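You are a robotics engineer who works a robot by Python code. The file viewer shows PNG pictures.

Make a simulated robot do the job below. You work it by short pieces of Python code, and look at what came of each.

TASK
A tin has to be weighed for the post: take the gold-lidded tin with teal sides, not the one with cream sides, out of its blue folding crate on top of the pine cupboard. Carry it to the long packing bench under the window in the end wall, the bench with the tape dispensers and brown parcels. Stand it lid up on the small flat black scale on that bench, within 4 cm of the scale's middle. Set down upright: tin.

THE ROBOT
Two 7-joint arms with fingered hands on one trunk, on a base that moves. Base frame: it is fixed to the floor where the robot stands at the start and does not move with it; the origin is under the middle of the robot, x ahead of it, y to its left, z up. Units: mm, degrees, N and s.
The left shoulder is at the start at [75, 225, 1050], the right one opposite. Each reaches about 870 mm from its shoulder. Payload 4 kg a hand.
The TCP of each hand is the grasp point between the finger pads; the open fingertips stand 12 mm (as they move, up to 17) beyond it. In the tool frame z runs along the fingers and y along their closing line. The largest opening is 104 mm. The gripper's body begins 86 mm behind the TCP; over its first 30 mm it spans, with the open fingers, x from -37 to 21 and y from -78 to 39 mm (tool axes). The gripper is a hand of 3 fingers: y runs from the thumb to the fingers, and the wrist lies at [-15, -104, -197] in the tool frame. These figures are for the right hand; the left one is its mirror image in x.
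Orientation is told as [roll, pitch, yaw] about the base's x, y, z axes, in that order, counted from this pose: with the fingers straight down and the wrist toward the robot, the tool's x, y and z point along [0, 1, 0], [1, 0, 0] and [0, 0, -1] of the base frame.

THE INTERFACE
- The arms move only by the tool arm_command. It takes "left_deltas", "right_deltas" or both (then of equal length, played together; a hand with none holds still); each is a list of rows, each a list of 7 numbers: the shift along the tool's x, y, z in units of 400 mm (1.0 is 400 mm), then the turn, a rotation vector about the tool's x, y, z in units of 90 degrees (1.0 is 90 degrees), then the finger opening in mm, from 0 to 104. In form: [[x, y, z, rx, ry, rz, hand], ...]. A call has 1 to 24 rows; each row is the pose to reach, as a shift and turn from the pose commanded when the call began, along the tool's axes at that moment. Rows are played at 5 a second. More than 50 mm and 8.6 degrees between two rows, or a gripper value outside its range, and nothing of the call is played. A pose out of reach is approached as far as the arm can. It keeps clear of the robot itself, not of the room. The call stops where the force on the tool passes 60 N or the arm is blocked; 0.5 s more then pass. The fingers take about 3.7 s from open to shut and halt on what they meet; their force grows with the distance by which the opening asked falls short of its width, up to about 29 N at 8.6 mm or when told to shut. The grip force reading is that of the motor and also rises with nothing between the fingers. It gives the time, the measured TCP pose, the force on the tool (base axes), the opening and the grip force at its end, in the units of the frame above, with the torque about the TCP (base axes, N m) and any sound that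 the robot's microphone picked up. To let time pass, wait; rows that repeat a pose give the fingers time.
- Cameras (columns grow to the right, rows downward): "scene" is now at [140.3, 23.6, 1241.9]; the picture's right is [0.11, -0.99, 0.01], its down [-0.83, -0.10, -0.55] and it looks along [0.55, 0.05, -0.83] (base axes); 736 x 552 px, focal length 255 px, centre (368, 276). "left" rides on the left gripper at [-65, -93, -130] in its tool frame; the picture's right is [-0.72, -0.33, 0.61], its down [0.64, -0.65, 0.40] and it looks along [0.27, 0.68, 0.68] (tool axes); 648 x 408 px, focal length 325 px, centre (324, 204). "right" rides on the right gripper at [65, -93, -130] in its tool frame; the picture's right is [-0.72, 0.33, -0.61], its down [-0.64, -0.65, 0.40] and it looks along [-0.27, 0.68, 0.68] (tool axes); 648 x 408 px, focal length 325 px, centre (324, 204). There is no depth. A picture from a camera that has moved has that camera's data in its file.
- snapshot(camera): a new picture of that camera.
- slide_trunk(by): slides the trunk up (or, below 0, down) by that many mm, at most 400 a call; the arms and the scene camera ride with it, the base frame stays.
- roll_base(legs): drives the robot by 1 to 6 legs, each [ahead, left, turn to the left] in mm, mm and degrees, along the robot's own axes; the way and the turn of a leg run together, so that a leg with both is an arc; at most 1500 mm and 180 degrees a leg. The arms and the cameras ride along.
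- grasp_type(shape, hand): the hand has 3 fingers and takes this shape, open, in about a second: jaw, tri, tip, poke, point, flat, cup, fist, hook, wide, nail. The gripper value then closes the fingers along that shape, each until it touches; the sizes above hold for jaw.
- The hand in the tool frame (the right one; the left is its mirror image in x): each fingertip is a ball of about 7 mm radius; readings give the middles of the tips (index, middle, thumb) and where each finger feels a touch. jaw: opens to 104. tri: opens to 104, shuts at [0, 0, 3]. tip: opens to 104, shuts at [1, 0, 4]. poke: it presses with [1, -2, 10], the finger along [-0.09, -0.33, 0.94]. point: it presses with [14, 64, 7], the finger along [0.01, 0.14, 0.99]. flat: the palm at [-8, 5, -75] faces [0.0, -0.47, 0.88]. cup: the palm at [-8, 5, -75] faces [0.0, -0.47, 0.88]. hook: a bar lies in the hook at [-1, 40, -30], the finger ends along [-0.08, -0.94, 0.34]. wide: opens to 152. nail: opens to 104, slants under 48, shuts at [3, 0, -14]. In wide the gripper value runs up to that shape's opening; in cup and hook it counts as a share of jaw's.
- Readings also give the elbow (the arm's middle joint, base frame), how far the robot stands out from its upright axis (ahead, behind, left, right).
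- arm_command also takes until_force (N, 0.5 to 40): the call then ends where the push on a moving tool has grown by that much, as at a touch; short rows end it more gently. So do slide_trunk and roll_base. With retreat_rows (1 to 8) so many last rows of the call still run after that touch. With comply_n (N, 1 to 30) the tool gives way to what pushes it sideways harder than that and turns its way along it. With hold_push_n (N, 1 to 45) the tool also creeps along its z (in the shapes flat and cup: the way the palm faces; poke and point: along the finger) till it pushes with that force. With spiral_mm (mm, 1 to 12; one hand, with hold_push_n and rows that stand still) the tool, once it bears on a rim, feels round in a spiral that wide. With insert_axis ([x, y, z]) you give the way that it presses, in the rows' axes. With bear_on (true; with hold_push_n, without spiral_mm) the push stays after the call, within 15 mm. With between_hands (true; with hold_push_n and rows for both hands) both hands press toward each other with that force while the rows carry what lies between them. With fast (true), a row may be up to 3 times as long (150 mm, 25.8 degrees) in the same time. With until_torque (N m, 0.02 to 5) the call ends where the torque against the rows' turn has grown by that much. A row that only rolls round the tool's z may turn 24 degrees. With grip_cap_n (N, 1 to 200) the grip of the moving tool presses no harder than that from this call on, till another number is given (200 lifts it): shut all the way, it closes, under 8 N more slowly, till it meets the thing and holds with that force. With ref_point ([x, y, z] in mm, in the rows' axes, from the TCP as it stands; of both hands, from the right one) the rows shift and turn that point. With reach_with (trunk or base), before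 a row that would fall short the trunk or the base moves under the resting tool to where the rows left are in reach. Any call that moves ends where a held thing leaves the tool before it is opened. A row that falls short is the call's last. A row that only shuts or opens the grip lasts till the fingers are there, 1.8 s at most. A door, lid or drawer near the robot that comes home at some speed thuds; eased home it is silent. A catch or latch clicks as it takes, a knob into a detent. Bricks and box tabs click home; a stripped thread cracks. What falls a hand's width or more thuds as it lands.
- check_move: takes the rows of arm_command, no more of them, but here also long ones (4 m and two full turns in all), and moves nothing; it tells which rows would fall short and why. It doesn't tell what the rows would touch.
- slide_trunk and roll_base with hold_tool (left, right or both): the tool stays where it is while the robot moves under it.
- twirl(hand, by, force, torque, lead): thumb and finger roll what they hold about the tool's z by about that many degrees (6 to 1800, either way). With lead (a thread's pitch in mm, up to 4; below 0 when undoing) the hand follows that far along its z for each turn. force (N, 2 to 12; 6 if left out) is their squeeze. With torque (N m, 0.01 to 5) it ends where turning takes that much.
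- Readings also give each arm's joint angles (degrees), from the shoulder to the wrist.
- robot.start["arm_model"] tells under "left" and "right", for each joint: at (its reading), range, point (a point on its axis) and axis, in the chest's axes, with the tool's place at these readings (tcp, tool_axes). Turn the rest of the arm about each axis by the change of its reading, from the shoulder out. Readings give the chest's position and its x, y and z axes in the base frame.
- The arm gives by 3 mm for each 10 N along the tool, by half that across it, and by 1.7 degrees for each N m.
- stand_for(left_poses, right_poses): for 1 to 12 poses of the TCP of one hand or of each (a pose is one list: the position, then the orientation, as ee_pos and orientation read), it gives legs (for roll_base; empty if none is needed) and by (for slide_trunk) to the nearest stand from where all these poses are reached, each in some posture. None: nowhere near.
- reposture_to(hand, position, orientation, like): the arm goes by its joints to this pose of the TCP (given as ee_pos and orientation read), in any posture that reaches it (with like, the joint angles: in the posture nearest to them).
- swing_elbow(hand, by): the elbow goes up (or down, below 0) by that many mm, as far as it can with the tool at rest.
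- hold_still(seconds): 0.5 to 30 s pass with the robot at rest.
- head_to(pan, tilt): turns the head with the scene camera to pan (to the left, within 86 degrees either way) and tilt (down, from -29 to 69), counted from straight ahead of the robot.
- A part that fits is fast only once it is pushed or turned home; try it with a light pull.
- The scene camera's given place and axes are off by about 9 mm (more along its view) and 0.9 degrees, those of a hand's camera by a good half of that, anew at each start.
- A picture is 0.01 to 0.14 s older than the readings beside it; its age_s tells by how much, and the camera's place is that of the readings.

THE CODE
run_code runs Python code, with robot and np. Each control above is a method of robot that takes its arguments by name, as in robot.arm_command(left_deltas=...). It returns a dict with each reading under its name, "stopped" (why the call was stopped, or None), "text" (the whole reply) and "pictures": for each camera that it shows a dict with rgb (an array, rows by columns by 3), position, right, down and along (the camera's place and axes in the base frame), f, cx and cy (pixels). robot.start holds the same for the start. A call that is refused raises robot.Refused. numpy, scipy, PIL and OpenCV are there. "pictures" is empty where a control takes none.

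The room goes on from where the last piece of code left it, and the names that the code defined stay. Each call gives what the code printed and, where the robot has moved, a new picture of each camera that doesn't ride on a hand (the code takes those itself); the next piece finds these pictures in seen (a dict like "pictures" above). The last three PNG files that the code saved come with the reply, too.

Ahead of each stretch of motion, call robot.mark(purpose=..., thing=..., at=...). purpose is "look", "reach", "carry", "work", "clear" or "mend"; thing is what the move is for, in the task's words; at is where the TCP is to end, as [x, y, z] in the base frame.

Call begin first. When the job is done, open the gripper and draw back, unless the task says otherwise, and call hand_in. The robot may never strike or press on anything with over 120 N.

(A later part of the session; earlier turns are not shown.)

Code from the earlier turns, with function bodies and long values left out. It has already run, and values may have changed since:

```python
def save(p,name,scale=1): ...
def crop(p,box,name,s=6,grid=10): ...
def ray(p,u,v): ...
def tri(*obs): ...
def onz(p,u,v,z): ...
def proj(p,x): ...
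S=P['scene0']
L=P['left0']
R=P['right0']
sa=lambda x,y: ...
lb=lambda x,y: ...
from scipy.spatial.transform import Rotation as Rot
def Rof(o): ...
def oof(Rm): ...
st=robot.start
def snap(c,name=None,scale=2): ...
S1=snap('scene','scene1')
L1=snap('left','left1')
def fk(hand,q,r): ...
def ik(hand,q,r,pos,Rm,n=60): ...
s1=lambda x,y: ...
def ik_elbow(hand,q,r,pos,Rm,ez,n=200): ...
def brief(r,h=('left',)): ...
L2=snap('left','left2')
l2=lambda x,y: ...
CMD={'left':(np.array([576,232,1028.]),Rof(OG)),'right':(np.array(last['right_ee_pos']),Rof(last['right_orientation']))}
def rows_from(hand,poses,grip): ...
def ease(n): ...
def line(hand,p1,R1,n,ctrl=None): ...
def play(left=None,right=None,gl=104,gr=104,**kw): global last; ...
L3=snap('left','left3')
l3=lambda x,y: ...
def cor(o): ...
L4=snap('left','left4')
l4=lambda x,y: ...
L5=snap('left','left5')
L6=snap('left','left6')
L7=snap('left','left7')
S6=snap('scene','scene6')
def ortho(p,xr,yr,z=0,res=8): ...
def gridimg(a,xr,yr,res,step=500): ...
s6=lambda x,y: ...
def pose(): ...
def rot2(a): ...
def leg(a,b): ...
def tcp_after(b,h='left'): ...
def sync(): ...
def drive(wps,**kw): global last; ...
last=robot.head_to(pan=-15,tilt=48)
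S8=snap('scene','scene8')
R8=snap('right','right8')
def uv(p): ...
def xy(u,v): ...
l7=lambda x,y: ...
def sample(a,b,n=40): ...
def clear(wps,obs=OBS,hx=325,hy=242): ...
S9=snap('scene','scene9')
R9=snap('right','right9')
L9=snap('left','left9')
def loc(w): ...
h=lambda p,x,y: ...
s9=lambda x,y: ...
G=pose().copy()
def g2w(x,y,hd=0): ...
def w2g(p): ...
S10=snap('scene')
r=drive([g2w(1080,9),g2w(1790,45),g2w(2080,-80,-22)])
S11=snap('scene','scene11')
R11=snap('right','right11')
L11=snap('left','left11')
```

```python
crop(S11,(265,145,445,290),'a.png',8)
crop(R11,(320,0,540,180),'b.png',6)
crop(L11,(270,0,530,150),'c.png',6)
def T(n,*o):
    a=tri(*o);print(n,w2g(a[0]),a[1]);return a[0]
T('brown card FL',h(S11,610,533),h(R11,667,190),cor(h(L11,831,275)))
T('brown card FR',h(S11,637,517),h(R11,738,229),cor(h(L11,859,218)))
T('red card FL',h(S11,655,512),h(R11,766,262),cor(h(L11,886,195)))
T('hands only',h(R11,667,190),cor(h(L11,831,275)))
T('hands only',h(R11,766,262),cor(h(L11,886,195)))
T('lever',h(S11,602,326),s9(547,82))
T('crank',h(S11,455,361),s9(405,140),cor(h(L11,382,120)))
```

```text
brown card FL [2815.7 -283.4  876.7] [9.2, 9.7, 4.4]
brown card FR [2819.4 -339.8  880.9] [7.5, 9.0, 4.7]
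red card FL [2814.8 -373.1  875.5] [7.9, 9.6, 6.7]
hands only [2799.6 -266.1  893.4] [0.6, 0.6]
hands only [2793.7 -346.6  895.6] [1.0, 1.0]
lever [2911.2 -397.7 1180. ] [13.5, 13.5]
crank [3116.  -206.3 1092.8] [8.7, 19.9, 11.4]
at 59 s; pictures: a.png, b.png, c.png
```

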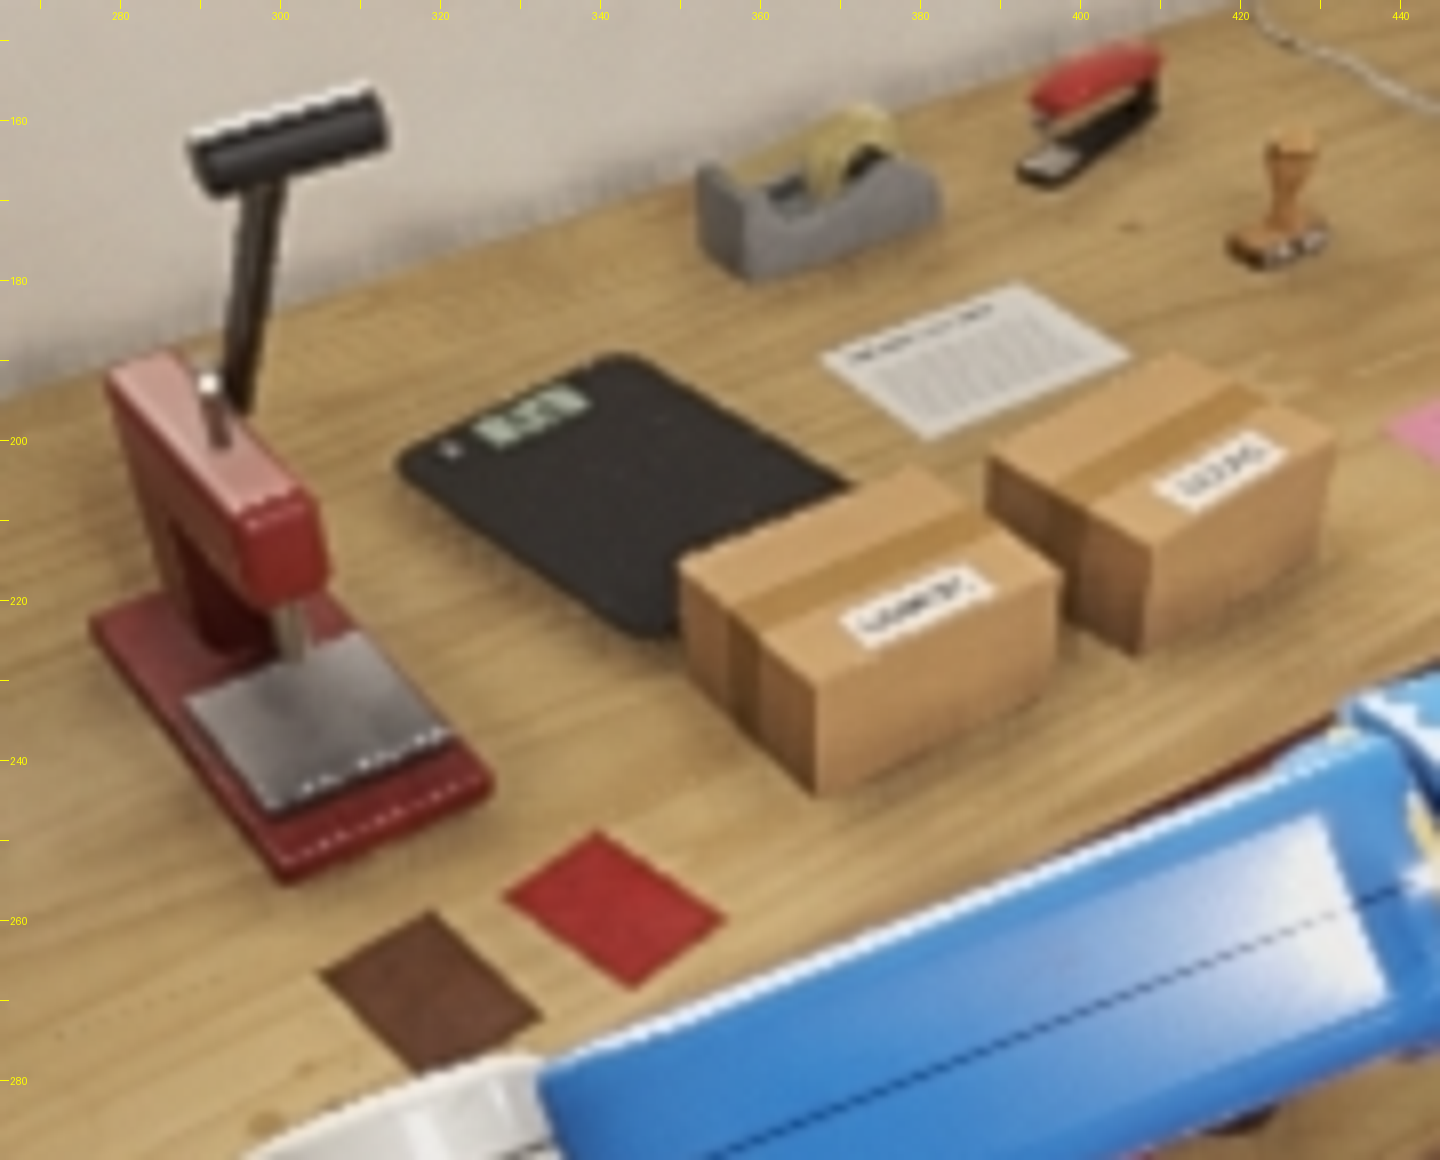

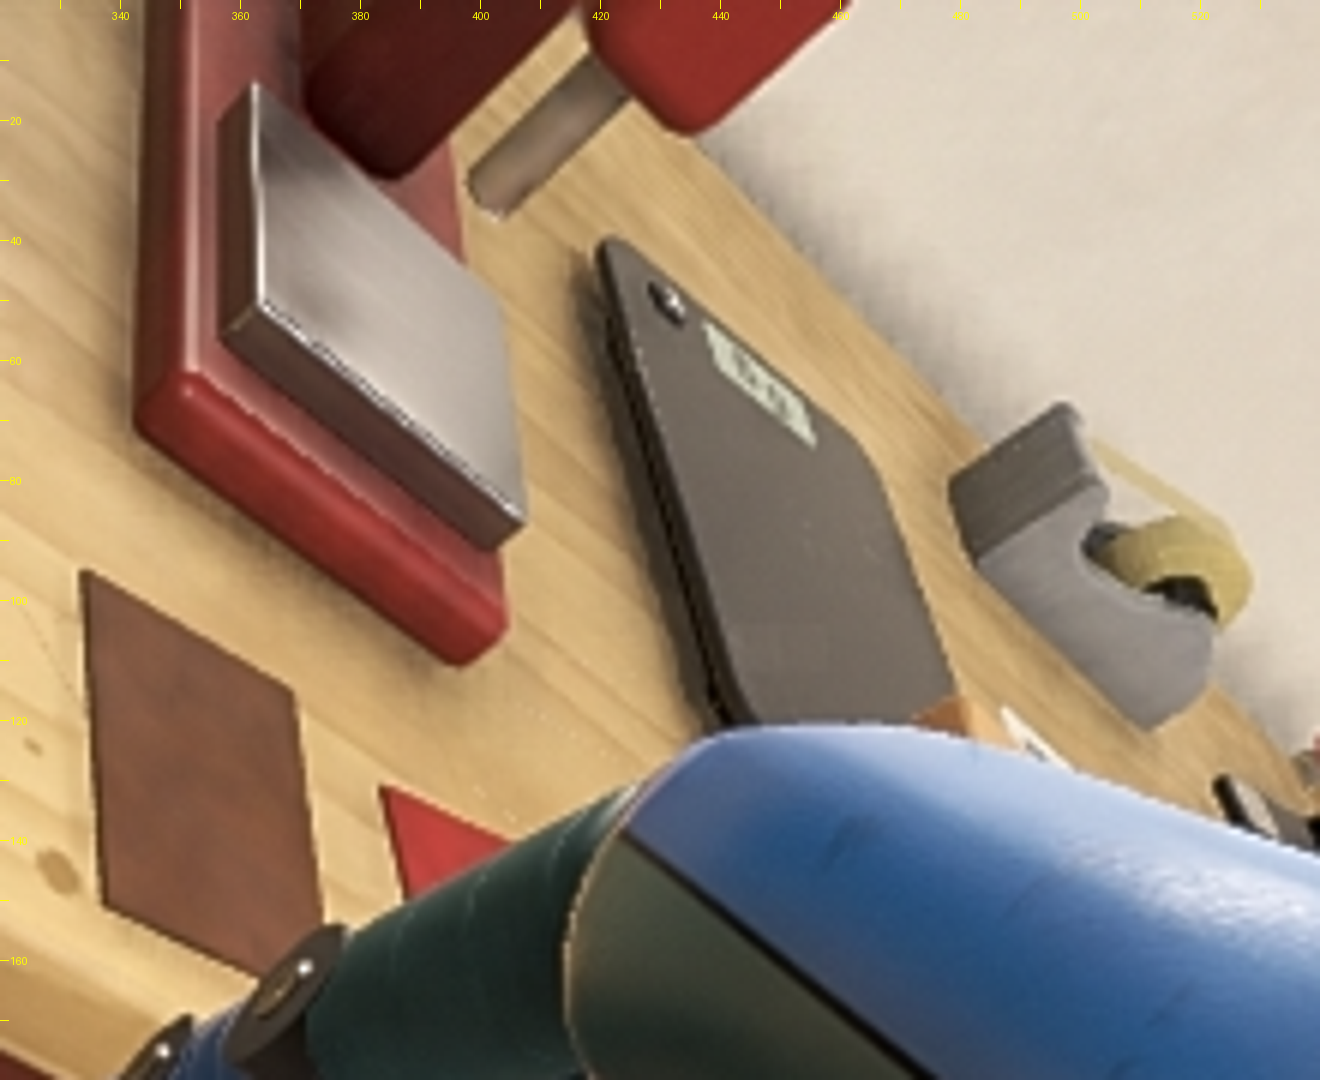

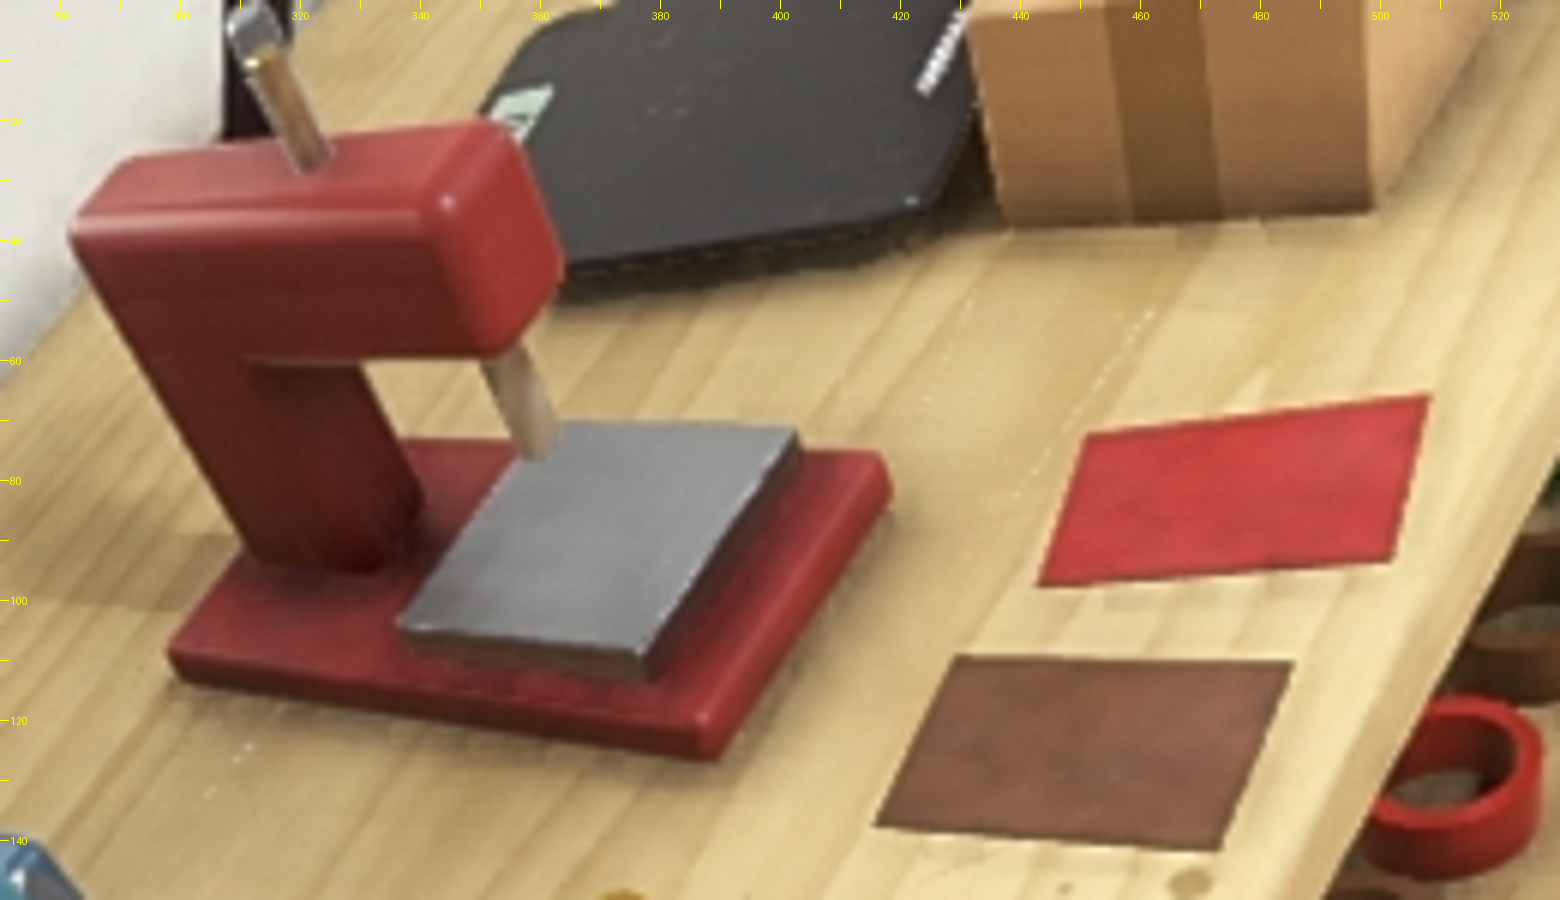

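```python
from scipy.optimize import least_squares
a11=lambda x,y:(S11,265+x/8,145+y/8); b11=lambda x,y:(R11,320+x/6,y/6); c11=lambda x,y:(L11,270+x/6,y/6)
def kind(p): return 0 if p['cx']==368 else (1 if any(p is q for q in LEFTS) else 2)
LEFTS=[L,L1,L2,L3,L4,L5,L6,L7,L9,L11]
FREE=[
 [a11(318,972),b11(80,570),c11(873,826)],[a11(431,910),b11(295,690),c11(955,654)],[a11(501,896),b11(380,786),c11(1037,587)],
 [a11(186,698),b11(255,84),c11(397,626)],[a11(271,808),b11(263,302),c11(640,652)],[a11(452,733),b11(526,522),c11(796,428)],
 [a11(817,797),c11(1374,211)],[a11(679,567),b11(958,697),c11(968,15)],[a11(727,919),c11(1431,394)],[a11(632,990),c11(1392,560)],
 [sa(953,503),lb(83,570),s1(700,467)],[sa(870,598),lb(153,746),s1(622,593)],
 [lb(846,232),l2(795,456),l3(686,312),l4(656,264)],
 [lb(719,187),(L2,320+315/6,160+296/6),l3(630,275),l4(599,230)],
 [sa(940,643),lb(458,622),s1(712,700)],[sa(988,873),s1(828,1112)],
]
FLOOR=[
 [h(S9,776,743),h(R9,436,717),h(L9,1142,538),(S10,230+930/5,300+769/5),s6(741,899),(L7,190+1222/9,352/9),(R,400+98/6,655/6)],
 [h(R9,601,415),h(L9,845,340),(S10,230+730/5,300+151/5),(L7,190+1035/9,143/9)],
 [h(S9,552,398),h(S11,466,901),h(R9,623,39)],
 [h(S,1338,768),h(S1,1245,789),h(R8,648,464)],
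 [h(S,776,605),h(S1,771,646),h(S8,436,859),h(S6,679,976)],
]
KNOWN=[]
pl0=np.array(st['left_ee_pos']);Rl0=Rof(st['left_orientation']);pr0=np.array(st['right_ee_pos']);Rr0=Rof(st['right_orientation'])
ft=[pl0+Rl0@np.array(t) for t in st['left_fingertips']];fr=[pr0+Rr0@np.array(t) for t in st['right_fingertips']]
KNOWN+=[(ft[0],(L,311,185.5)),(ft[1],(L,293,202.5)),(ft[2],(L,386,383)),(ft[0],sa(395,467)),(ft[2],sa(125,698)),(fr[0],h(R,680,383)),(fr[1],h(R,716,416)),(fr[2],sa(1553,808))]
def adj(p,e):
    M=np.array([p['right'],p['down'],p['along']]).T;M2=M@Rot.from_rotvec(np.radians(e[3:])).as_matrix()
    q=dict(p);q['position']=p['position']+M@e[:3];q['right'],q['down'],q['along']=M2.T;return q
def solveBA():
    x0=np.r_[np.zeros(18),np.concatenate([tri(*o)[0] for o in FREE]),np.concatenate([onz(*o[0],0)[:2] for o in FLOOR])]
    def res(x):
        E=x[:18].reshape(3,6);out=[(E/np.array([[6,6,8,.6,.6,.6],[3,3,4,.35,.35,.35],[3,3,4,.35,.35,.35]])).ravel()]
        pts=list(x[18:18+3*len(FREE)].reshape(-1,3))+[np.r_[q,0] for q in x[18+3*len(FREE):].reshape(-1,2)]
        for X,obs in list(zip(pts,FREE+FLOOR))+[(k[0],[k[1]]) for k in KNOWN]:
            for p,u,v in obs: out.append(proj(adj(p,E[kind(p)]),X)-[u,v])
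        return np.concatenate(out)
    s=least_squares(res,x0,loss='soft_l1');print(s.x[:18].reshape(3,6).round(2),np.sqrt(np.mean(s.fun[18:]**2)),np.abs(s.fun).max());return s
sol=solveBA();E=sol.x[:18].reshape(3,6)
def C(o): return (adj(o[0],E[kind(o[0])]),o[1],o[2])
for i in range(10): print(w2g(sol.x[18+3*i:21+3*i]))
```

```text
[[-2.91 -1.66  5.15 -0.34 -0.69 -0.37]
 [ 0.27  0.41  2.   -0.73 -0.35 -0.48]
 [-1.25 -0.72  1.55 -0.8  -0.04  0.01]] 0.31776550853976737 2.284457478983707
[2812.7 -275.8  878.3]
[2818.4 -334.1  880.2]
[2809.8 -362.9  877.9]
[2970.8 -293.2  911.7]
[2882.9 -294.1  912.1]
[2883.9 -381.7  911.2]
[2782.9 -513.7  877. ]
[2887.7 -509.7  946.3]
[2739.5 -436.4  880.1]
[2728.1 -381.4  877.6]
at 59 s; pictures: none, as the robot has not moved
```

```python
T('display NR',C(a11(590,402)),C(b11(816,447)),C(c11(555,86)))
T('button',C(a11(453,449)),C(b11(672,300)))
for z in (892,896):
    print([w2g(onz(*C(a11(*q)),z)) for q in [(388,460),(628,345),(845,484),(640,642)]])
    print([w2g(onz(*C(c11(*q)),z)) for q in [(925,207),(530,25)]],[w2g(onz(*C(b11(*q)),z)) for q in [(595,222),(870,450)]])
T('lever',C(h(S11,602,326)),C(s9(547,82)))
T('crank',C(h(S11,455,361)),C(s9(405,140)),C(h(L11,382,120)))
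T('press top',C(a11(207,380)),C(c11(250,15)))
print('edge',[w2g(onz(*C(h(S11,*q)),878)) for q in [(128,825),(590,595),(950,424),(1141,317),(960,252)]])
print('leg',w2g(onz(*C(h(S11,466,901)),0)))
print('box on floor',[w2g(onz(*C(h(S11,*q)),z)) for q,z in [((1022,1000),0),((1140,855),250),((1170,820),250),((1140,855),300)]])
print('box front',[w2g(onz(*C(s6(*q)),z)) for q,z in [((835,783),0),((1075,780),0),((1165,787),0),((838,666),280),((972,666),280),((836,695),280)]])
print('shelf',[w2g(onz(*C(h(S11,*q)),z)) for q in [(440,864),(900,568)] for z in (150,200,250)])
```

```text
display NR [3108.5 -584.3  895.7] [1.2, 1.0, 1.5]
button [3110.6 -500.1  897. ] [0.6, 0.6]
[array([3127.9, -469.7,  892. ]), array([3156.2, -637.2,  892. ]), array([2968.6, -658.8,  892. ]), array([2914.2, -499. ,  892. ])]
[array([2910.5, -503.4,  892. ]), array([3152.9, -633.1,  892. ])] [array([3130.4, -469.1,  892. ]), array([3161.1, -639. ,  892. ])]
[array([3121.8, -467.5,  896. ]), array([3149.9, -633.8,  896. ]), array([2963.5, -655.3,  896. ]), array([2909.6, -496.5,  896. ])]
[array([2906.7, -497.7,  896. ]), array([3146.3, -625.8,  896. ])] [array([3117.5, -462. ,  896. ]), array([3147.5, -628.5,  896. ])]
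lever [2906.8 -369.3 1171.9] [1.2, 1.2]
crank [3090.7 -181.1 1093.3] [3.0, 3.4, 2.4]
press top [2962.3 -335.9 1066.1] [1.9, 1.9]
edge [array([2707.8,  359.9,  878. ]), array([2711. , -196.5,  878. ]), array([ 2695.7, -1004. ,   878. ]), array([ 2732.2, -1836.8,   878. ]), array([ 3344.4, -1830.4,   878. ])]
leg [2732.4  326.2   -0. ]
box on floor [array([1846.1, -637.5,    0. ]), array([1904.3, -963.8,  250. ]), array([ 1902.4, -1087.4,   250. ]), array([1916. , -930.1,  300. ])]
box front [array([1512.5, -572.2,    0. ]), array([ 1597.4, -1353. ,     0. ]), array([ 1558.9, -1630.9,     0. ]), array([1852.5, -582.6,  280. ]), array([ 1891.6, -1032.1,   280. ]), array([1547.3, -558.2,  280. ])]
shelf [array([2785.7,  311.7,  150. ]), array([2764.,  296.,  200.]), array([2742.4,  280.2,  250. ]), array([ 2805.1, -1216.1,   150. ]), array([ 2782.8, -1175.6,   200. ]), array([ 2760.4, -1135. ,   250. ])]
at 59 s; pictures: none, as the robot has not moved
```

```python
def r2w(x,y,z): ps=pose();return np.r_[ps[:2]+rot2(ps[2])@np.array([x,y],float),z]
sync()
pL=r2w(395,243,1100);pR=r2w(395,-30,1018)
Lp=line('left',pL,CMD['left'][1],6);Rp=line('right',pR,CMD['right'][1],6)
ck=robot.check_move(left_deltas=rows_from('left',Lp,70),right_deltas=rows_from('right',Rp,104));print(ck['text'])
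OB2={'boxes':[g2w(*q)[:2] for q in [(1512,-560),(1860,-575),(1915,-1050),(1900,-1400),(1590,-1400)]],'bench':[g2w(*q)[:2] for q in [(2730,340),(2760,-1800),(3300,-1800),(3300,340)]]}
W=[g2w(2330,-330,0),g2w(2335,-860,0)]
clear(W,OB2)
```

```text
every row is in reach
left fingertips at the last pose, as now bent (base frame): [[4974.0, -910.0, 1100.0], [4985.0, -897.0, 1096.0], [4911.0, -836.0, 1100.0]]
right fingertips at the last pose, as now bent (base frame): [[4840.0, -1123.0, 1016.0], [4831.0, -1138.0, 1015.0], [4739.0, -1063.0, 1017.0]]
[np.float64(4665.952861392861), np.float64(-1182.6440899321146), np.float64(-13.7)] [ 308. -230.   21.] {'boxes': 102, 'bench': 81}
[np.float64(4545.286389578072), np.float64(-1698.7493142611954), np.float64(-13.7)] [   5. -530.    0.] {'boxes': 95, 'bench': 81}
at 59 s; pictures: scene
```

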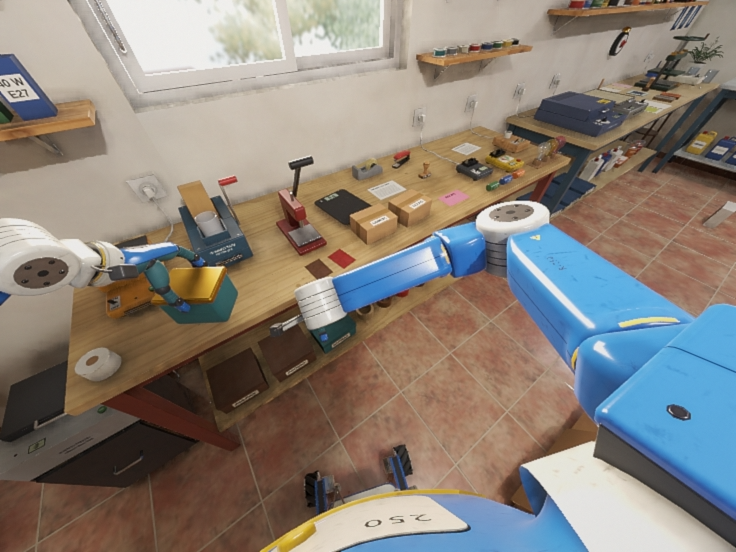

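```python
robot.mark(purpose="carry",thing="gold-lidded tin with teal sides",at=[float(x) for x in pL.round()])
r=play(left=Lp,right=Rp,gl=70,gr=104);brief(r,('left','right'))
if not r['stopped']:
    r=drive([g2w(2330,-330,0)]);print(r['stopped'],w2g(pose()))
    if not r['stopped'] and abs(w2g(pose())[0]-2332)<35:
        r=drive([g2w(2335,-850,0)]);brief(r);print(w2g(pose()))
S12=snap('scene','scene12');R12=snap('right','right12');L12=snap('left','left12');LEFTS.append(L12)
```

```text
stopped: None t 61.8
  left ee_pos [4943.9, -870.0, 1102.0]
  left orientation [-13.2, 0.1, -45.9]
  left force [0.4, 0.6, -1.5]
  left torque [0.03, 0.0, -0.03]
  left grip_width 81.6
  left grip_force 29.2
  left fingertips [[-6.0, 48.9, 3.6], [11.4, 47.9, 3.8], [-0.5, -48.3, 3.3]]
  left joint angles [-5.3, 120.0, -9.6, 144.0, 64.2, -23.9, 68.1]
  left elbow [4853.3, -487.7, 1461.1]
  right ee_pos [4787.2, -1095.9, 1018.9]
  right orientation [-0.2, 0.2, -34.1]
  right force [0.7, 0.1, 0.2]
  right torque [0.01, 0.0, -0.02]
  right grip_width 103.9
  right grip_force 0.1
  right fingertips [[6.3, 58.0, 3.3], [-11.2, 59.3, 4.3], [-0.4, -59.2, 1.6]]
  right joint angles [71.0, 42.7, -86.4, 138.7, -145.6, 97.5, -69.2]
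  right elbow [4591.4, -1355.6, 1263.5]
  left_touch [[-7.2, 44.6, -13.6], [11.1, 43.2, 4.6], [-0.6, -42.7, -1.9]]
  robot x, y, heading [4479.5, -848.7, -34.3]
  stands out [473.0, 346.0, 588.0, 423.0]
  chest position [4482.4, -847.8, 1308.4]
legs [[ 308. -230.   21.]]
None [2342.5 -329.3  -13.4]
legs [[  -9. -521.   -0.]]
stopped: None t 68.3
  left ee_pos [4986.7, -1547.3, 1102.3]
  left orientation [-13.2, 0.0, -25.7]
  left force [0.0, 0.7, -2.2]
  left torque [0.01, 0.02, 0.01]
  left grip_width 81.1
  left grip_force 28.6
  left fingertips [[-6.0, 48.9, 3.6], [11.4, 47.9, 3.8], [-0.5, -48.3, 3.3]]
  left joint angles [-5.3, 120.0, -9.6, 144.0, 64.2, -23.9, 68.1]
  left elbow [4769.4, -1222.3, 1462.5]
  left_touch [[-6.8, 45.0, -12.8], [10.0, 43.6, 3.9], [-0.8, -42.8, -1.2]]
  robot x, y, heading [4542.2, -1688.3, -13.7]
  stands out [473.0, 346.0, 591.0, 420.0]
  chest position [4546.9, -1685.6, 1308.4]
[2329.5 -850.6  -13.7]
at 68 s; pictures: scene, scene12.png, right12.png, left12.png
```

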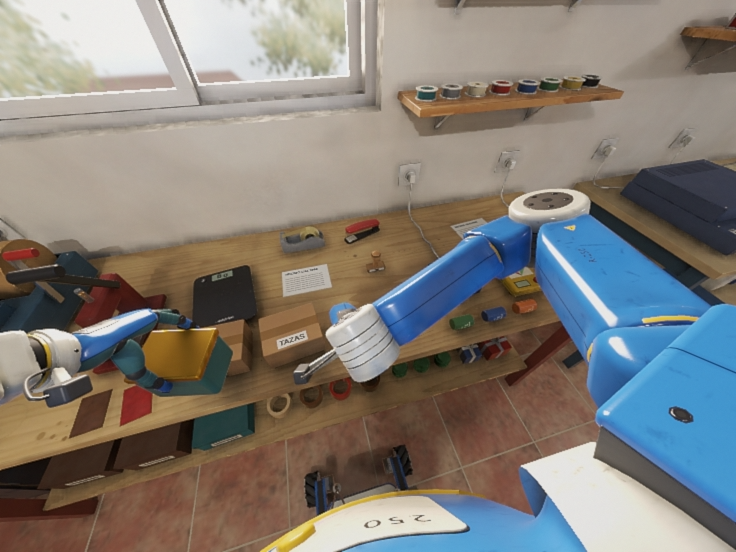

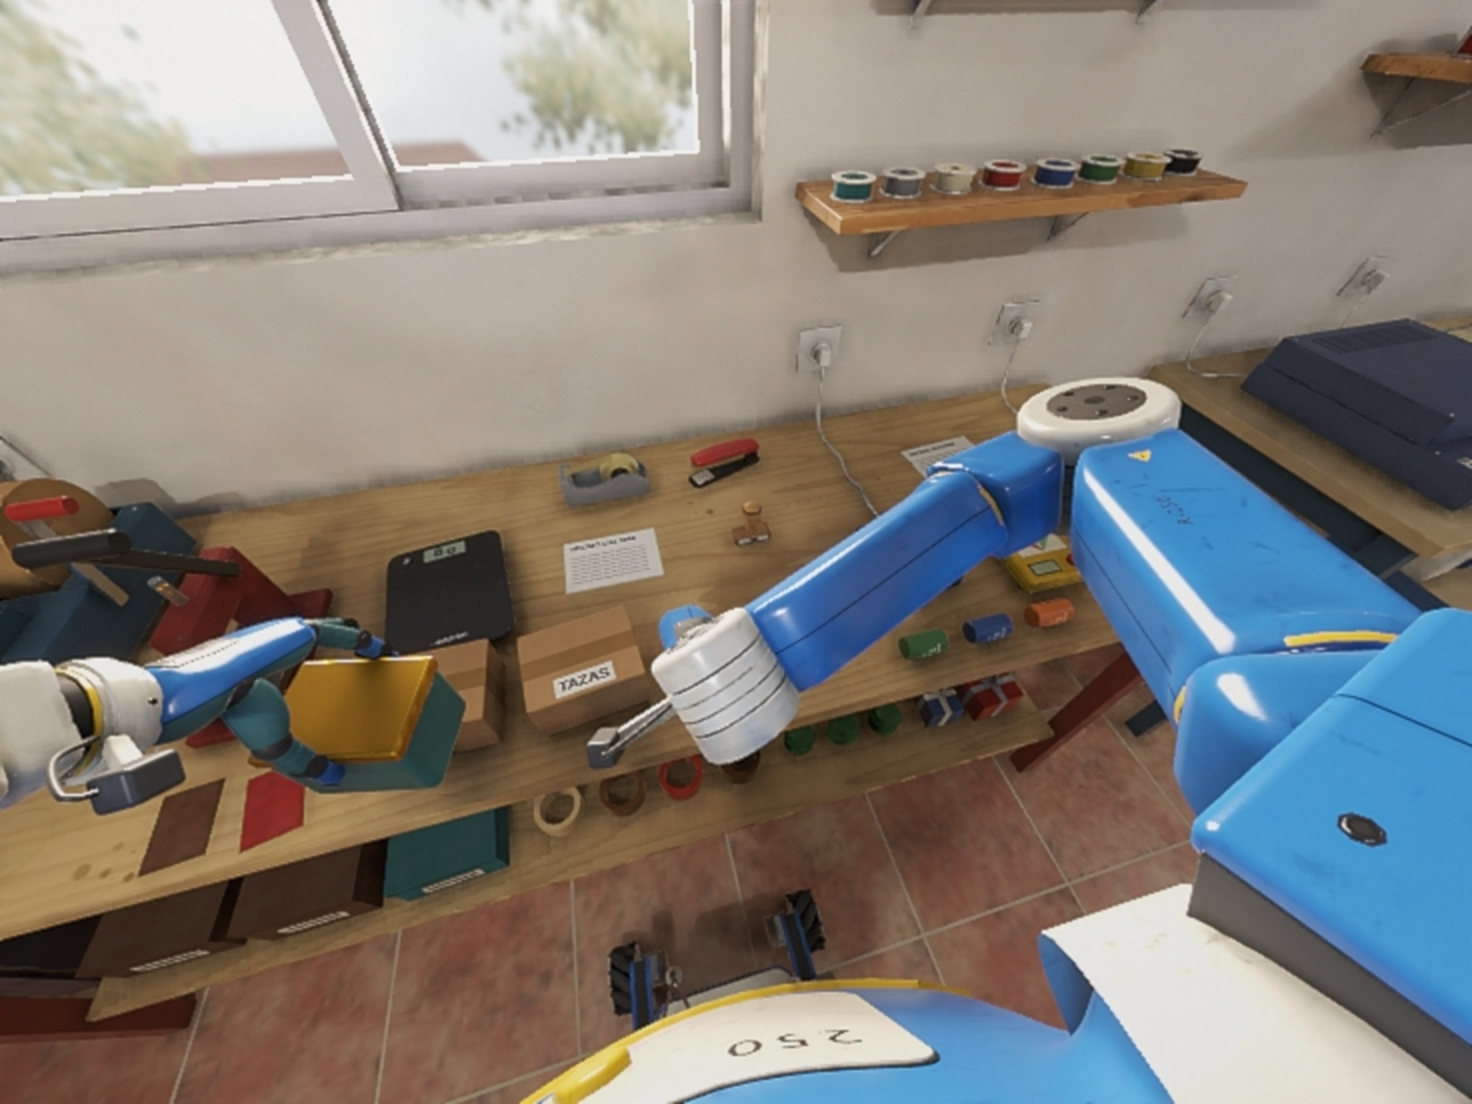

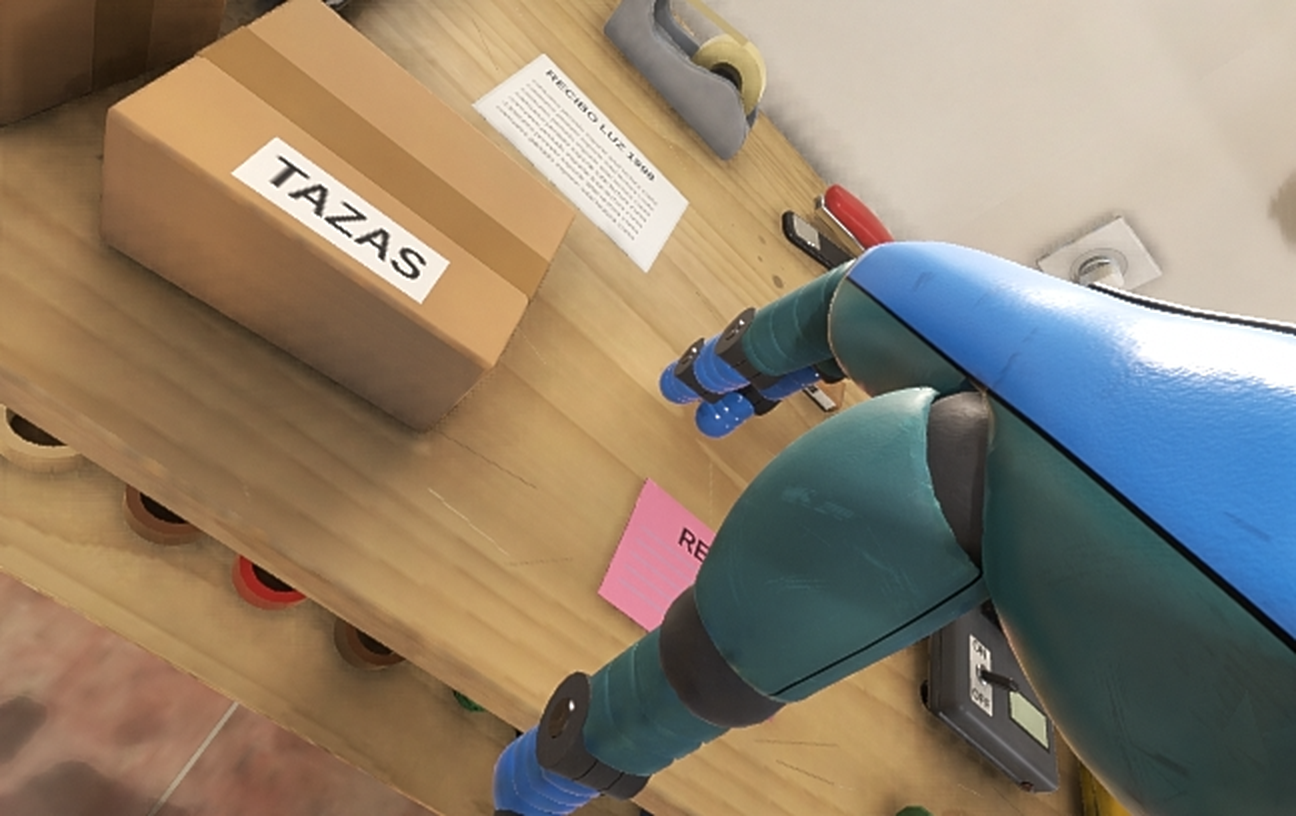

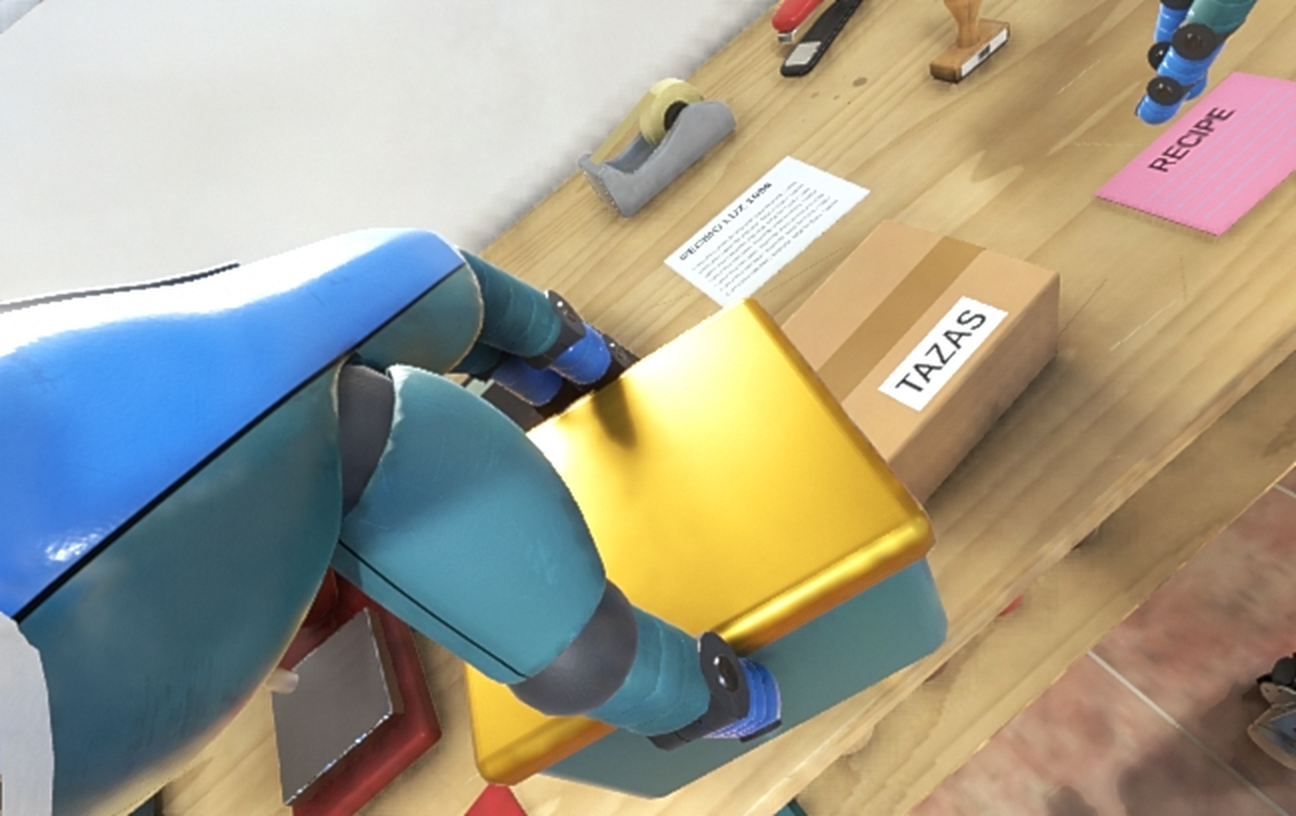

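```python
crop(S12,(170,245,290,345),'a.png',11)
T('lever',C(h(S11,602,326)),C(s9(547,82)),C(h(S12,72,548)))
LEV=T('lever right end',C(a11(380,120)),C(h(S12,124,542)))
T('paper FL',C(h(S12,564,544)),C(h(R12,543,53)),C(h(L12,663,262)),C(a11(818,355)))
T('parcel top',C(h(S12,626,606)),C(h(R12,577,211)),C(h(L12,886,219)))
T('button',C(a11(453,449)),C(b11(672,300)),C(h(S12,407,560)))
T('display NR',C(a11(590,402)),C(b11(816,447)),C(c11(555,86)),C(h(S12,466,553)))
# tin in the tool frame
pl=np.array(last['left_ee_pos']);Rl=Rof(last['left_orientation'])
for n,a,b in [('lid FR',(437,657),(748,294)),('lid NR',(403,758),(928,520)),('lid NL',(250,758),(485,772)),('bottom NR',(438,789),(948,640))]:
    x,e=tri(C(h(S12,*a)),C(h(L12,*b)));print(n,(x-pl).round(1),(Rl.T@(x-pl)).round(1),e)
print('crate floor',tri(C(lb(392,1248)),C(s1(483,915))),tri(C(lb(742,1040)),C(s1(675,955))))
```

```text
lever [2913.5 -371.  1170. ] [1.6, 1.9, 0.6]
lever right end [2913.7 -409.6 1168.1] [0.4, 0.4]
paper FL [3099.5 -731.9  879.5] [0.7, 0.9, 1.6, 1.7]
parcel top [2900.7 -821.9  945.1] [2.2, 1.9, 0.8]
button [3106.2 -497.6  899.4] [1.3, 1.0, 0.7]
display NR [3105.7 -582.6  896.4] [2.3, 1.4, 0.6, 2.3]
lid FR [ 17.9 -67.3   8. ] [-53.3  45.3   4.3] [1.3, 1.3]
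lid NR [-57.7 -32.2   2.9] [-53.3 -38.    9.5] [3.3, 3.3]
lid NL [-19.   60.7  21.6] [ 40.3 -43.4 -31.6] [0.6, 0.6]
bottom NR [-56.3 -27.1 -72.8] [-30.9 -39.   82. ] [2.3, 2.3]
crate floor (array([563.3, 413.8, 769.2]), [3.3, 3.3]) (array([549.3, 313.8, 774.5]), [2.6, 2.6])
at 68 s; pictures: a.png
```

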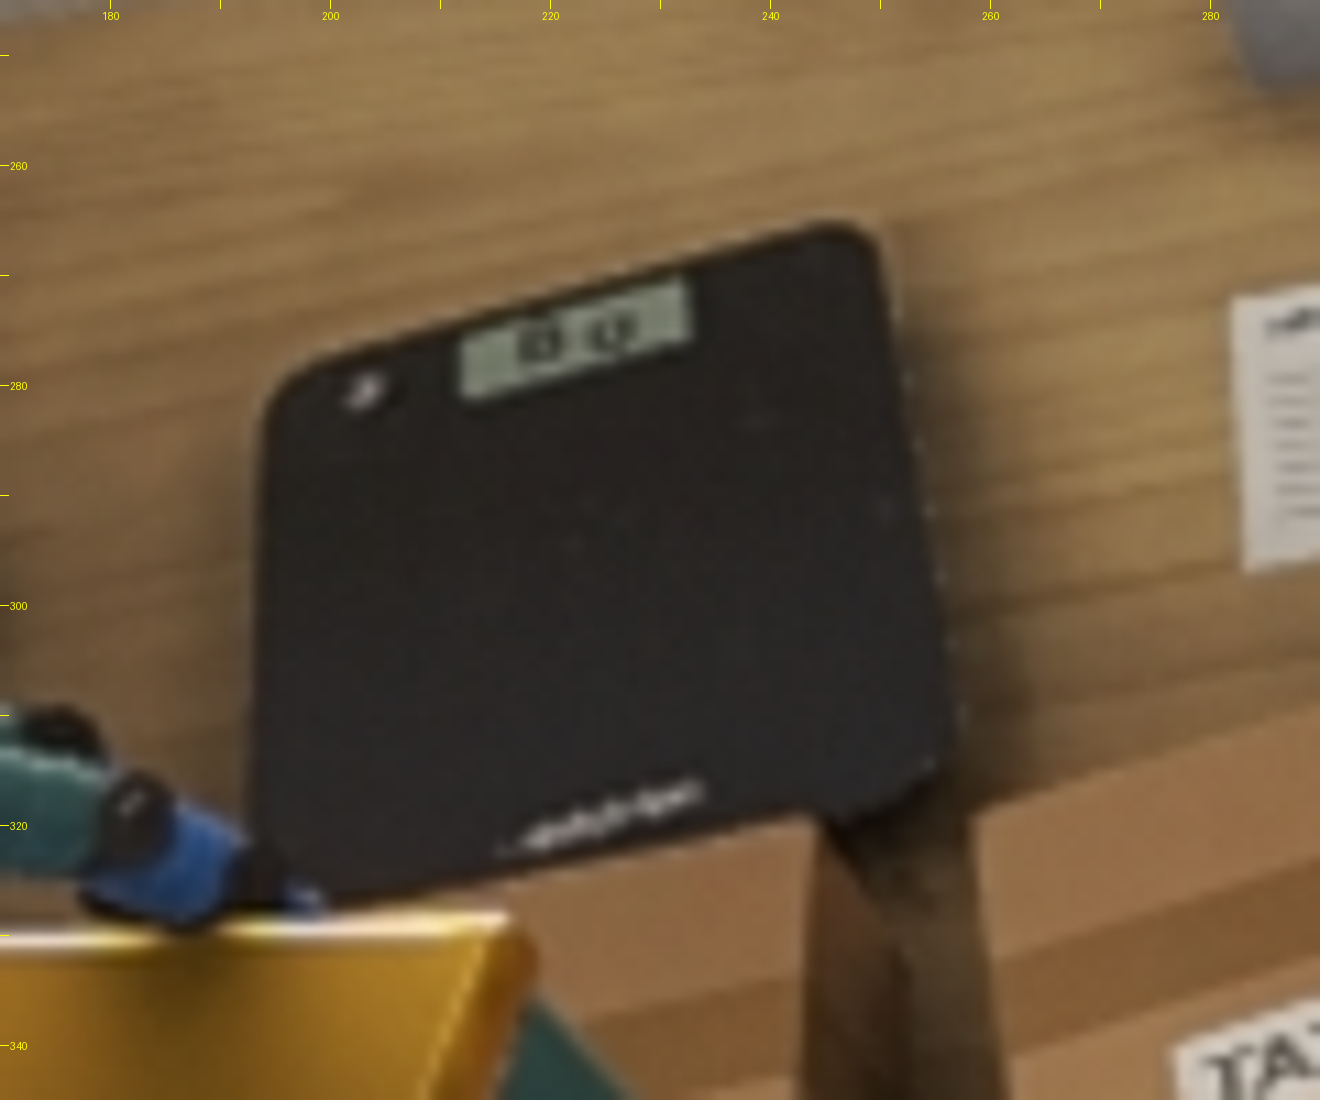

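```python
a12=lambda x,y:C((S12,170+x/11,245+y/11))
cs=[onz(*a12(*q),896) for q in [(265,368),(876,205),(965,760),(243,925)]]
SC=np.mean(cs,0);print([w2g(c) for c in cs],SC,w2g(SC))
d=(cs[0]+cs[1]-cs[2]-cs[3]);print('scale yaw',np.degrees(np.arctan2(d[1],d[0])))
def segd(p,a,b):
    t=np.clip((p-a)@(b-a)/((b-a)@(b-a)),0,1);return np.linalg.norm(a+(b-a)*t-p)
sync()
for yaw in (-7,3,12):
    OP=[-13.1,0,yaw]
    path=line('left',[SC[0],SC[1],995],Rof(OP),12,ctrl=[np.r_[g2w(2900,-610)[:2],1100],np.r_[g2w(3025,-575)[:2],1100]])
    q=last['left_joint angles'];off=np.array(last['left_ee_pos'])-fk('left',q,last)[0];out=[]
    for p,Rm in path+[(np.r_[SC[:2],972],Rof(OP))]:
        q=ik('left',q,last,p-off,Rm);pts=fk('left',q,last)[2]
        out.append(round(segd(LEV,pts[3],pts[5]+off)))
    print(yaw,out,q.round(),w2g(pts[3]),w2g(pts[5]+off))
    for ez in (1150,1230,1300):
        qq=ik_elbow('left',q,last,p-off,Rm,ez);pts=fk('left',qq,last)[2];print('   ',ez,round(segd(LEV,pts[3],pts[5]+off)))
print([w2g(p).round() for p,_ in path])
```

```text
[array([3124.8, -464.7,  896. ]), array([3149.6, -632. ,  896. ]), array([2936.1, -664.2,  896. ]), array([2930.4, -493.9,  896. ])] [ 5295.75  -1576.725   896.   ] [3035.2 -563.7  896. ]
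scale yaw -5.132802986064965
-7 [304, 278, 250, 222, 197, 175, 157, 141, 129, 119, 112, 108, 106] [-92. 165.  54.  62. 120. -12.  31.] [2655.7 -490.5 1347.4] [2924.6 -516.9 1160.7]
    1150 107
    1230 103
    1300 103
3 [305, 280, 254, 228, 204, 183, 167, 153, 142, 134, 130, 128, 127] [-82. 172.  34.  67. 106.  -6.  70.] [2670.5 -531.7 1376.6] [2918.1 -536.8 1160.7]
    1150 126
    1230 121
    1300 122
12 [305, 282, 257, 232, 210, 191, 176, 164, 156, 150, 147, 147, 145] [-81. 174.  34.  69.  81. -13. 103.] [2672.6 -539.7 1380.8] [2915.3 -555.4 1160.7]
    1150 144
    1230 138
    1300 138
[array([2754., -608., 1102.]), array([2788., -607., 1101.]), array([2826., -605., 1100.]), array([2867., -602., 1098.]), array([2906., -597., 1094.]), array([2942., -591., 1087.]), array([2973., -585., 1077.]), array([2998., -578., 1064.]), array([3015., -573., 1047.]), array([3027., -569., 1028.]), array([3033., -566., 1010.]), array([3035., -564.,  995.])]
at 68 s; pictures: none, as the robot has not moved
```

```python
SC=(cs[0]+cs[2])/2;print(SC)
OP=[-13.1,0,0]
path=line('left',[SC[0],SC[1]+2,992],Rof(OP),13,ctrl=[np.r_[g2w(2900,-615)[:2],1102],np.r_[g2w(3025,-580)[:2],1105]])
ck=robot.check_move(left_deltas=rows_from('left',path+[(np.r_[SC[:2],968],Rof(OP))],70));print(ck['text']);print([k for k in ck])
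q=np.array([47.5, 85.3, -48.9, 118.7, 76.2, -48.4, 42.7])
for ez in (1250,1300,1350,1380):
    qq=ik_elbow('left',q,last,path[-1][0]-off,Rof(OP),ez);print(ez,qq.round())
q=last['left_joint angles']
for (p,Rm),ez in zip(path,np.linspace(1450,1280,13)):
    q=ik_elbow('left',q,last,p-off,Rm,ez);print(q.round())
```

```text
[ 5290.95 -1576.3    896.  ]
left hand would fall short: row 7, 8, 9, 10, 11, 12, 13, 14 (row 7: joint 1, 2 at its end (1 is at the shoulder); short by 12.0 mm and 1.0 degrees; another posture of the arm reaches the last pose; with reach_with the robot looks for a place from which the rows are in reach)
left fingertips at the last pose, as now bent (base frame): [[5340.0, -1584.0, 966.0], [5339.0, -1568.0, 962.0], [5243.0, -1578.0, 965.0]]
['stopped', 'text', 'left hand would fall short', 'left fingertips at the last pose, as now bent (base frame)', 'pictures']
1250 [ 54.  61. -63.  82.  56. -46.  61.]
1300 [ 67.  64. -84.  82.  62. -37.  69.]
1350 [  83.   63. -108.   82.   65.  -26.   79.]
1380 [  92.   59. -123.   82.   66.  -19.   87.]
[-30. 119.  16. 138.  68. -26.  65.]
[-61. 120.  48. 131.  70. -28.  64.]
[-81. 123.  69. 124.  71. -31.  62.]
[-91. 127.  80. 117.  73. -33.  60.]
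[-97. 132.  87. 109.  74. -35.  58.]
[-101.  137.   91.  101.   75.  -37.   56.]
[-103.  141.   94.   94.   76.  -38.   54.]
[-105.  145.   96.   87.   76.  -38.   53.]
[-107.  149.   97.   81.   75.  -38.   53.]
[-109.  152.   99.   76.   74.  -38.   53.]
[-112.  155.  100.   73.   71.  -38.   54.]
[-115.  157.  102.   70.   68.  -37.   55.]
[-118.  158.  105.   69.   65.  -38.   56.]
at 68 s; pictures: scene
```

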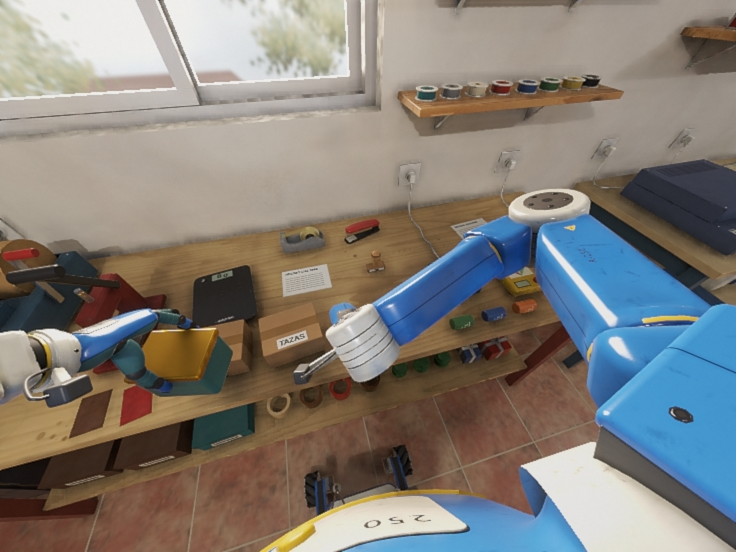

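```python
q0=np.array(last['left_joint angles']);qref=np.array([47.5, 85.3, -48.9, 118.7, 76.2, -48.4, 42.7])
for tgt,yaw,ez in [((3020,-575,1070),0,1260),((3020,-575,1070),0,1200),((2900,-600,1100),-10,1280)]:
    pt=np.r_[g2w(*tgt[:2])[:2],tgt[2]]
    q1=ik_elbow('left',qref,last,pt-off,Rof([-13.1,0,yaw]),ez);print(tgt,q1.round())
    for t in np.linspace(0,1,9):
        p,Rt,pts=fk('left',q0+(q1-q0)*t,last);print('  ',w2g(p+off).round(),oof(Rt).round(),'lever',round(segd(LEV,pts[3],pts[5]+off)),round(segd(LEV,p+off,pts[5]+off)))
print('swing')
q=q0
for ez in np.linspace(1450,1270,7):
    q=ik_elbow('left',q,last,CMD['left'][0]-off,CMD['left'][1],ez);print(ez,q.round())
```

```text
(3020, -575, 1070) [ 53.  63. -50.  90.  58. -58.  59.]
   [2728. -608. 1102.] [-12.  -0. -26.] lever 326 276
   [2781. -573. 1116.] [-13.  -5. -19.] lever 294 215
   [2826. -541. 1123.] [-14.  -8. -12.] lever 263 164
   [2864. -518. 1122.] [-16.  -9.  -7.] lever 231 125
   [2900. -506. 1114.] [-17.  -8.  -3.] lever 198 99
   [2933. -507. 1102.] [-18.  -7.  -0.] lever 167 87
   [2965. -520. 1088.] [-17.  -5.   1.] lever 143 91
   [2994. -543. 1077.] [-16.  -2.   1.] lever 139 112
   [3020. -575. 1070.] [-13.   0.   0.] lever 152 148
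(3020, -575, 1070) [ 44.  54. -31.  89.  49. -68.  50.]
   [2728. -608. 1102.] [-12.  -0. -26.] lever 326 276
   [2785. -574. 1120.] [-11.  -6. -20.] lever 295 213
   [2833. -542. 1131.] [-12. -10. -14.] lever 265 158
   [2874. -515. 1135.] [-13. -12.  -9.] lever 235 116
   [2911. -500. 1129.] [-14. -12.  -4.] lever 203 89
   [2944. -497. 1117.] [-15. -11.  -1.] lever 173 79
   [2973. -509. 1101.] [-15.  -8.   1.] lever 148 86
   [2999. -535. 1085.] [-15.  -4.   1.] lever 141 109
   [3020. -575. 1070.] [-13.   0.   0.] lever 149 148
(2900, -600, 1100) [ 41.  77. -39. 117.  62. -60.  60.]
   [2728. -608. 1102.] [-12.  -0. -26.] lever 326 276
   [2758. -589. 1110.] [-12.  -3. -21.] lever 310 243
   [2784. -573. 1115.] [-12.  -5. -17.] lever 293 214
   [2807. -563. 1117.] [-13.  -5. -14.] lever 276 192
   [2829. -558. 1116.] [-14.  -5. -12.] lever 260 176
   [2849. -559. 1112.] [-14.  -5. -10.] lever 244 166
   [2867. -567. 1108.] [-14.  -3.  -9.] lever 230 163
   [2884. -581. 1104.] [-14.  -2.  -9.] lever 221 167
   [2900. -600. 1100.] [-13.  -0. -10.] lever 220 179
swing
1450.0 [ -1. 117. -13. 144.  68. -25.  64.]
1420.0 [ 59. 112. -73. 147.  66. -32.  59.]
1390.0 [ 147.  116. -164.  144.   63.  -37.   54.]
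1360.0 [ 155.  122. -171.  143.   64.  -42.   49.]
1330.0 [ 159.  128. -172.  143.   64.  -48.   46.]
1300.0 [ 161.  133. -172.  143.   65.  -53.   43.]
1270.0 [ 163.  139. -172.  143.   64.  -58.   40.]
at 68 s; pictures: none, as the robot has not moved
```

```python
pt=np.r_[g2w(2925,-612)[:2],1095];o1=[-13.1,0,-7]
q1=ik_elbow('left',qref,last,pt-off,Rof(o1),1280);print(q1.round())
robot.mark(purpose="carry",thing="gold-lidded tin with teal sides",at=[float(SC[0]),float(SC[1]),972])
r=robot.reposture_to(hand='left',position=[float(x) for x in pt],orientation=o1,like=[float(x) for x in q1]);last=r;brief(r)
CMD['left']=(pt,Rof(o1))
path=line('left',[SC[0],SC[1]+2,990],Rof(OP),8,ctrl=[np.r_[g2w(3025,-572)[:2],1085]])
ck=robot.check_move(left_deltas=rows_from('left',path+[(np.r_[SC[:2],965],Rof(OP))],70));print(ck['text'])
if not r['stopped'] and 'every row is in reach' in ck['text']:
    r=play(left=path,gl=70);brief(r)
S13=snap('scene');L13=snap('left','left13');LEFTS.append(L13);crop(S13,(0,190,330,420),'a.png',4)
```

```text
[ 47.  74. -46. 113.  59. -61.  65.]
Traceback (most recent call last):
  File "code39", line 5, in <module>
    r=robot.reposture_to(hand='left',position=[float(x) for x in pt],orientation=o1,like=[float(x) for x in q1]);last=r;brief(r)
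Refused: 5177.236230600956 is not a number from -5000 to 5000
at 68 s; pictures: none, as the robot has not moved
```

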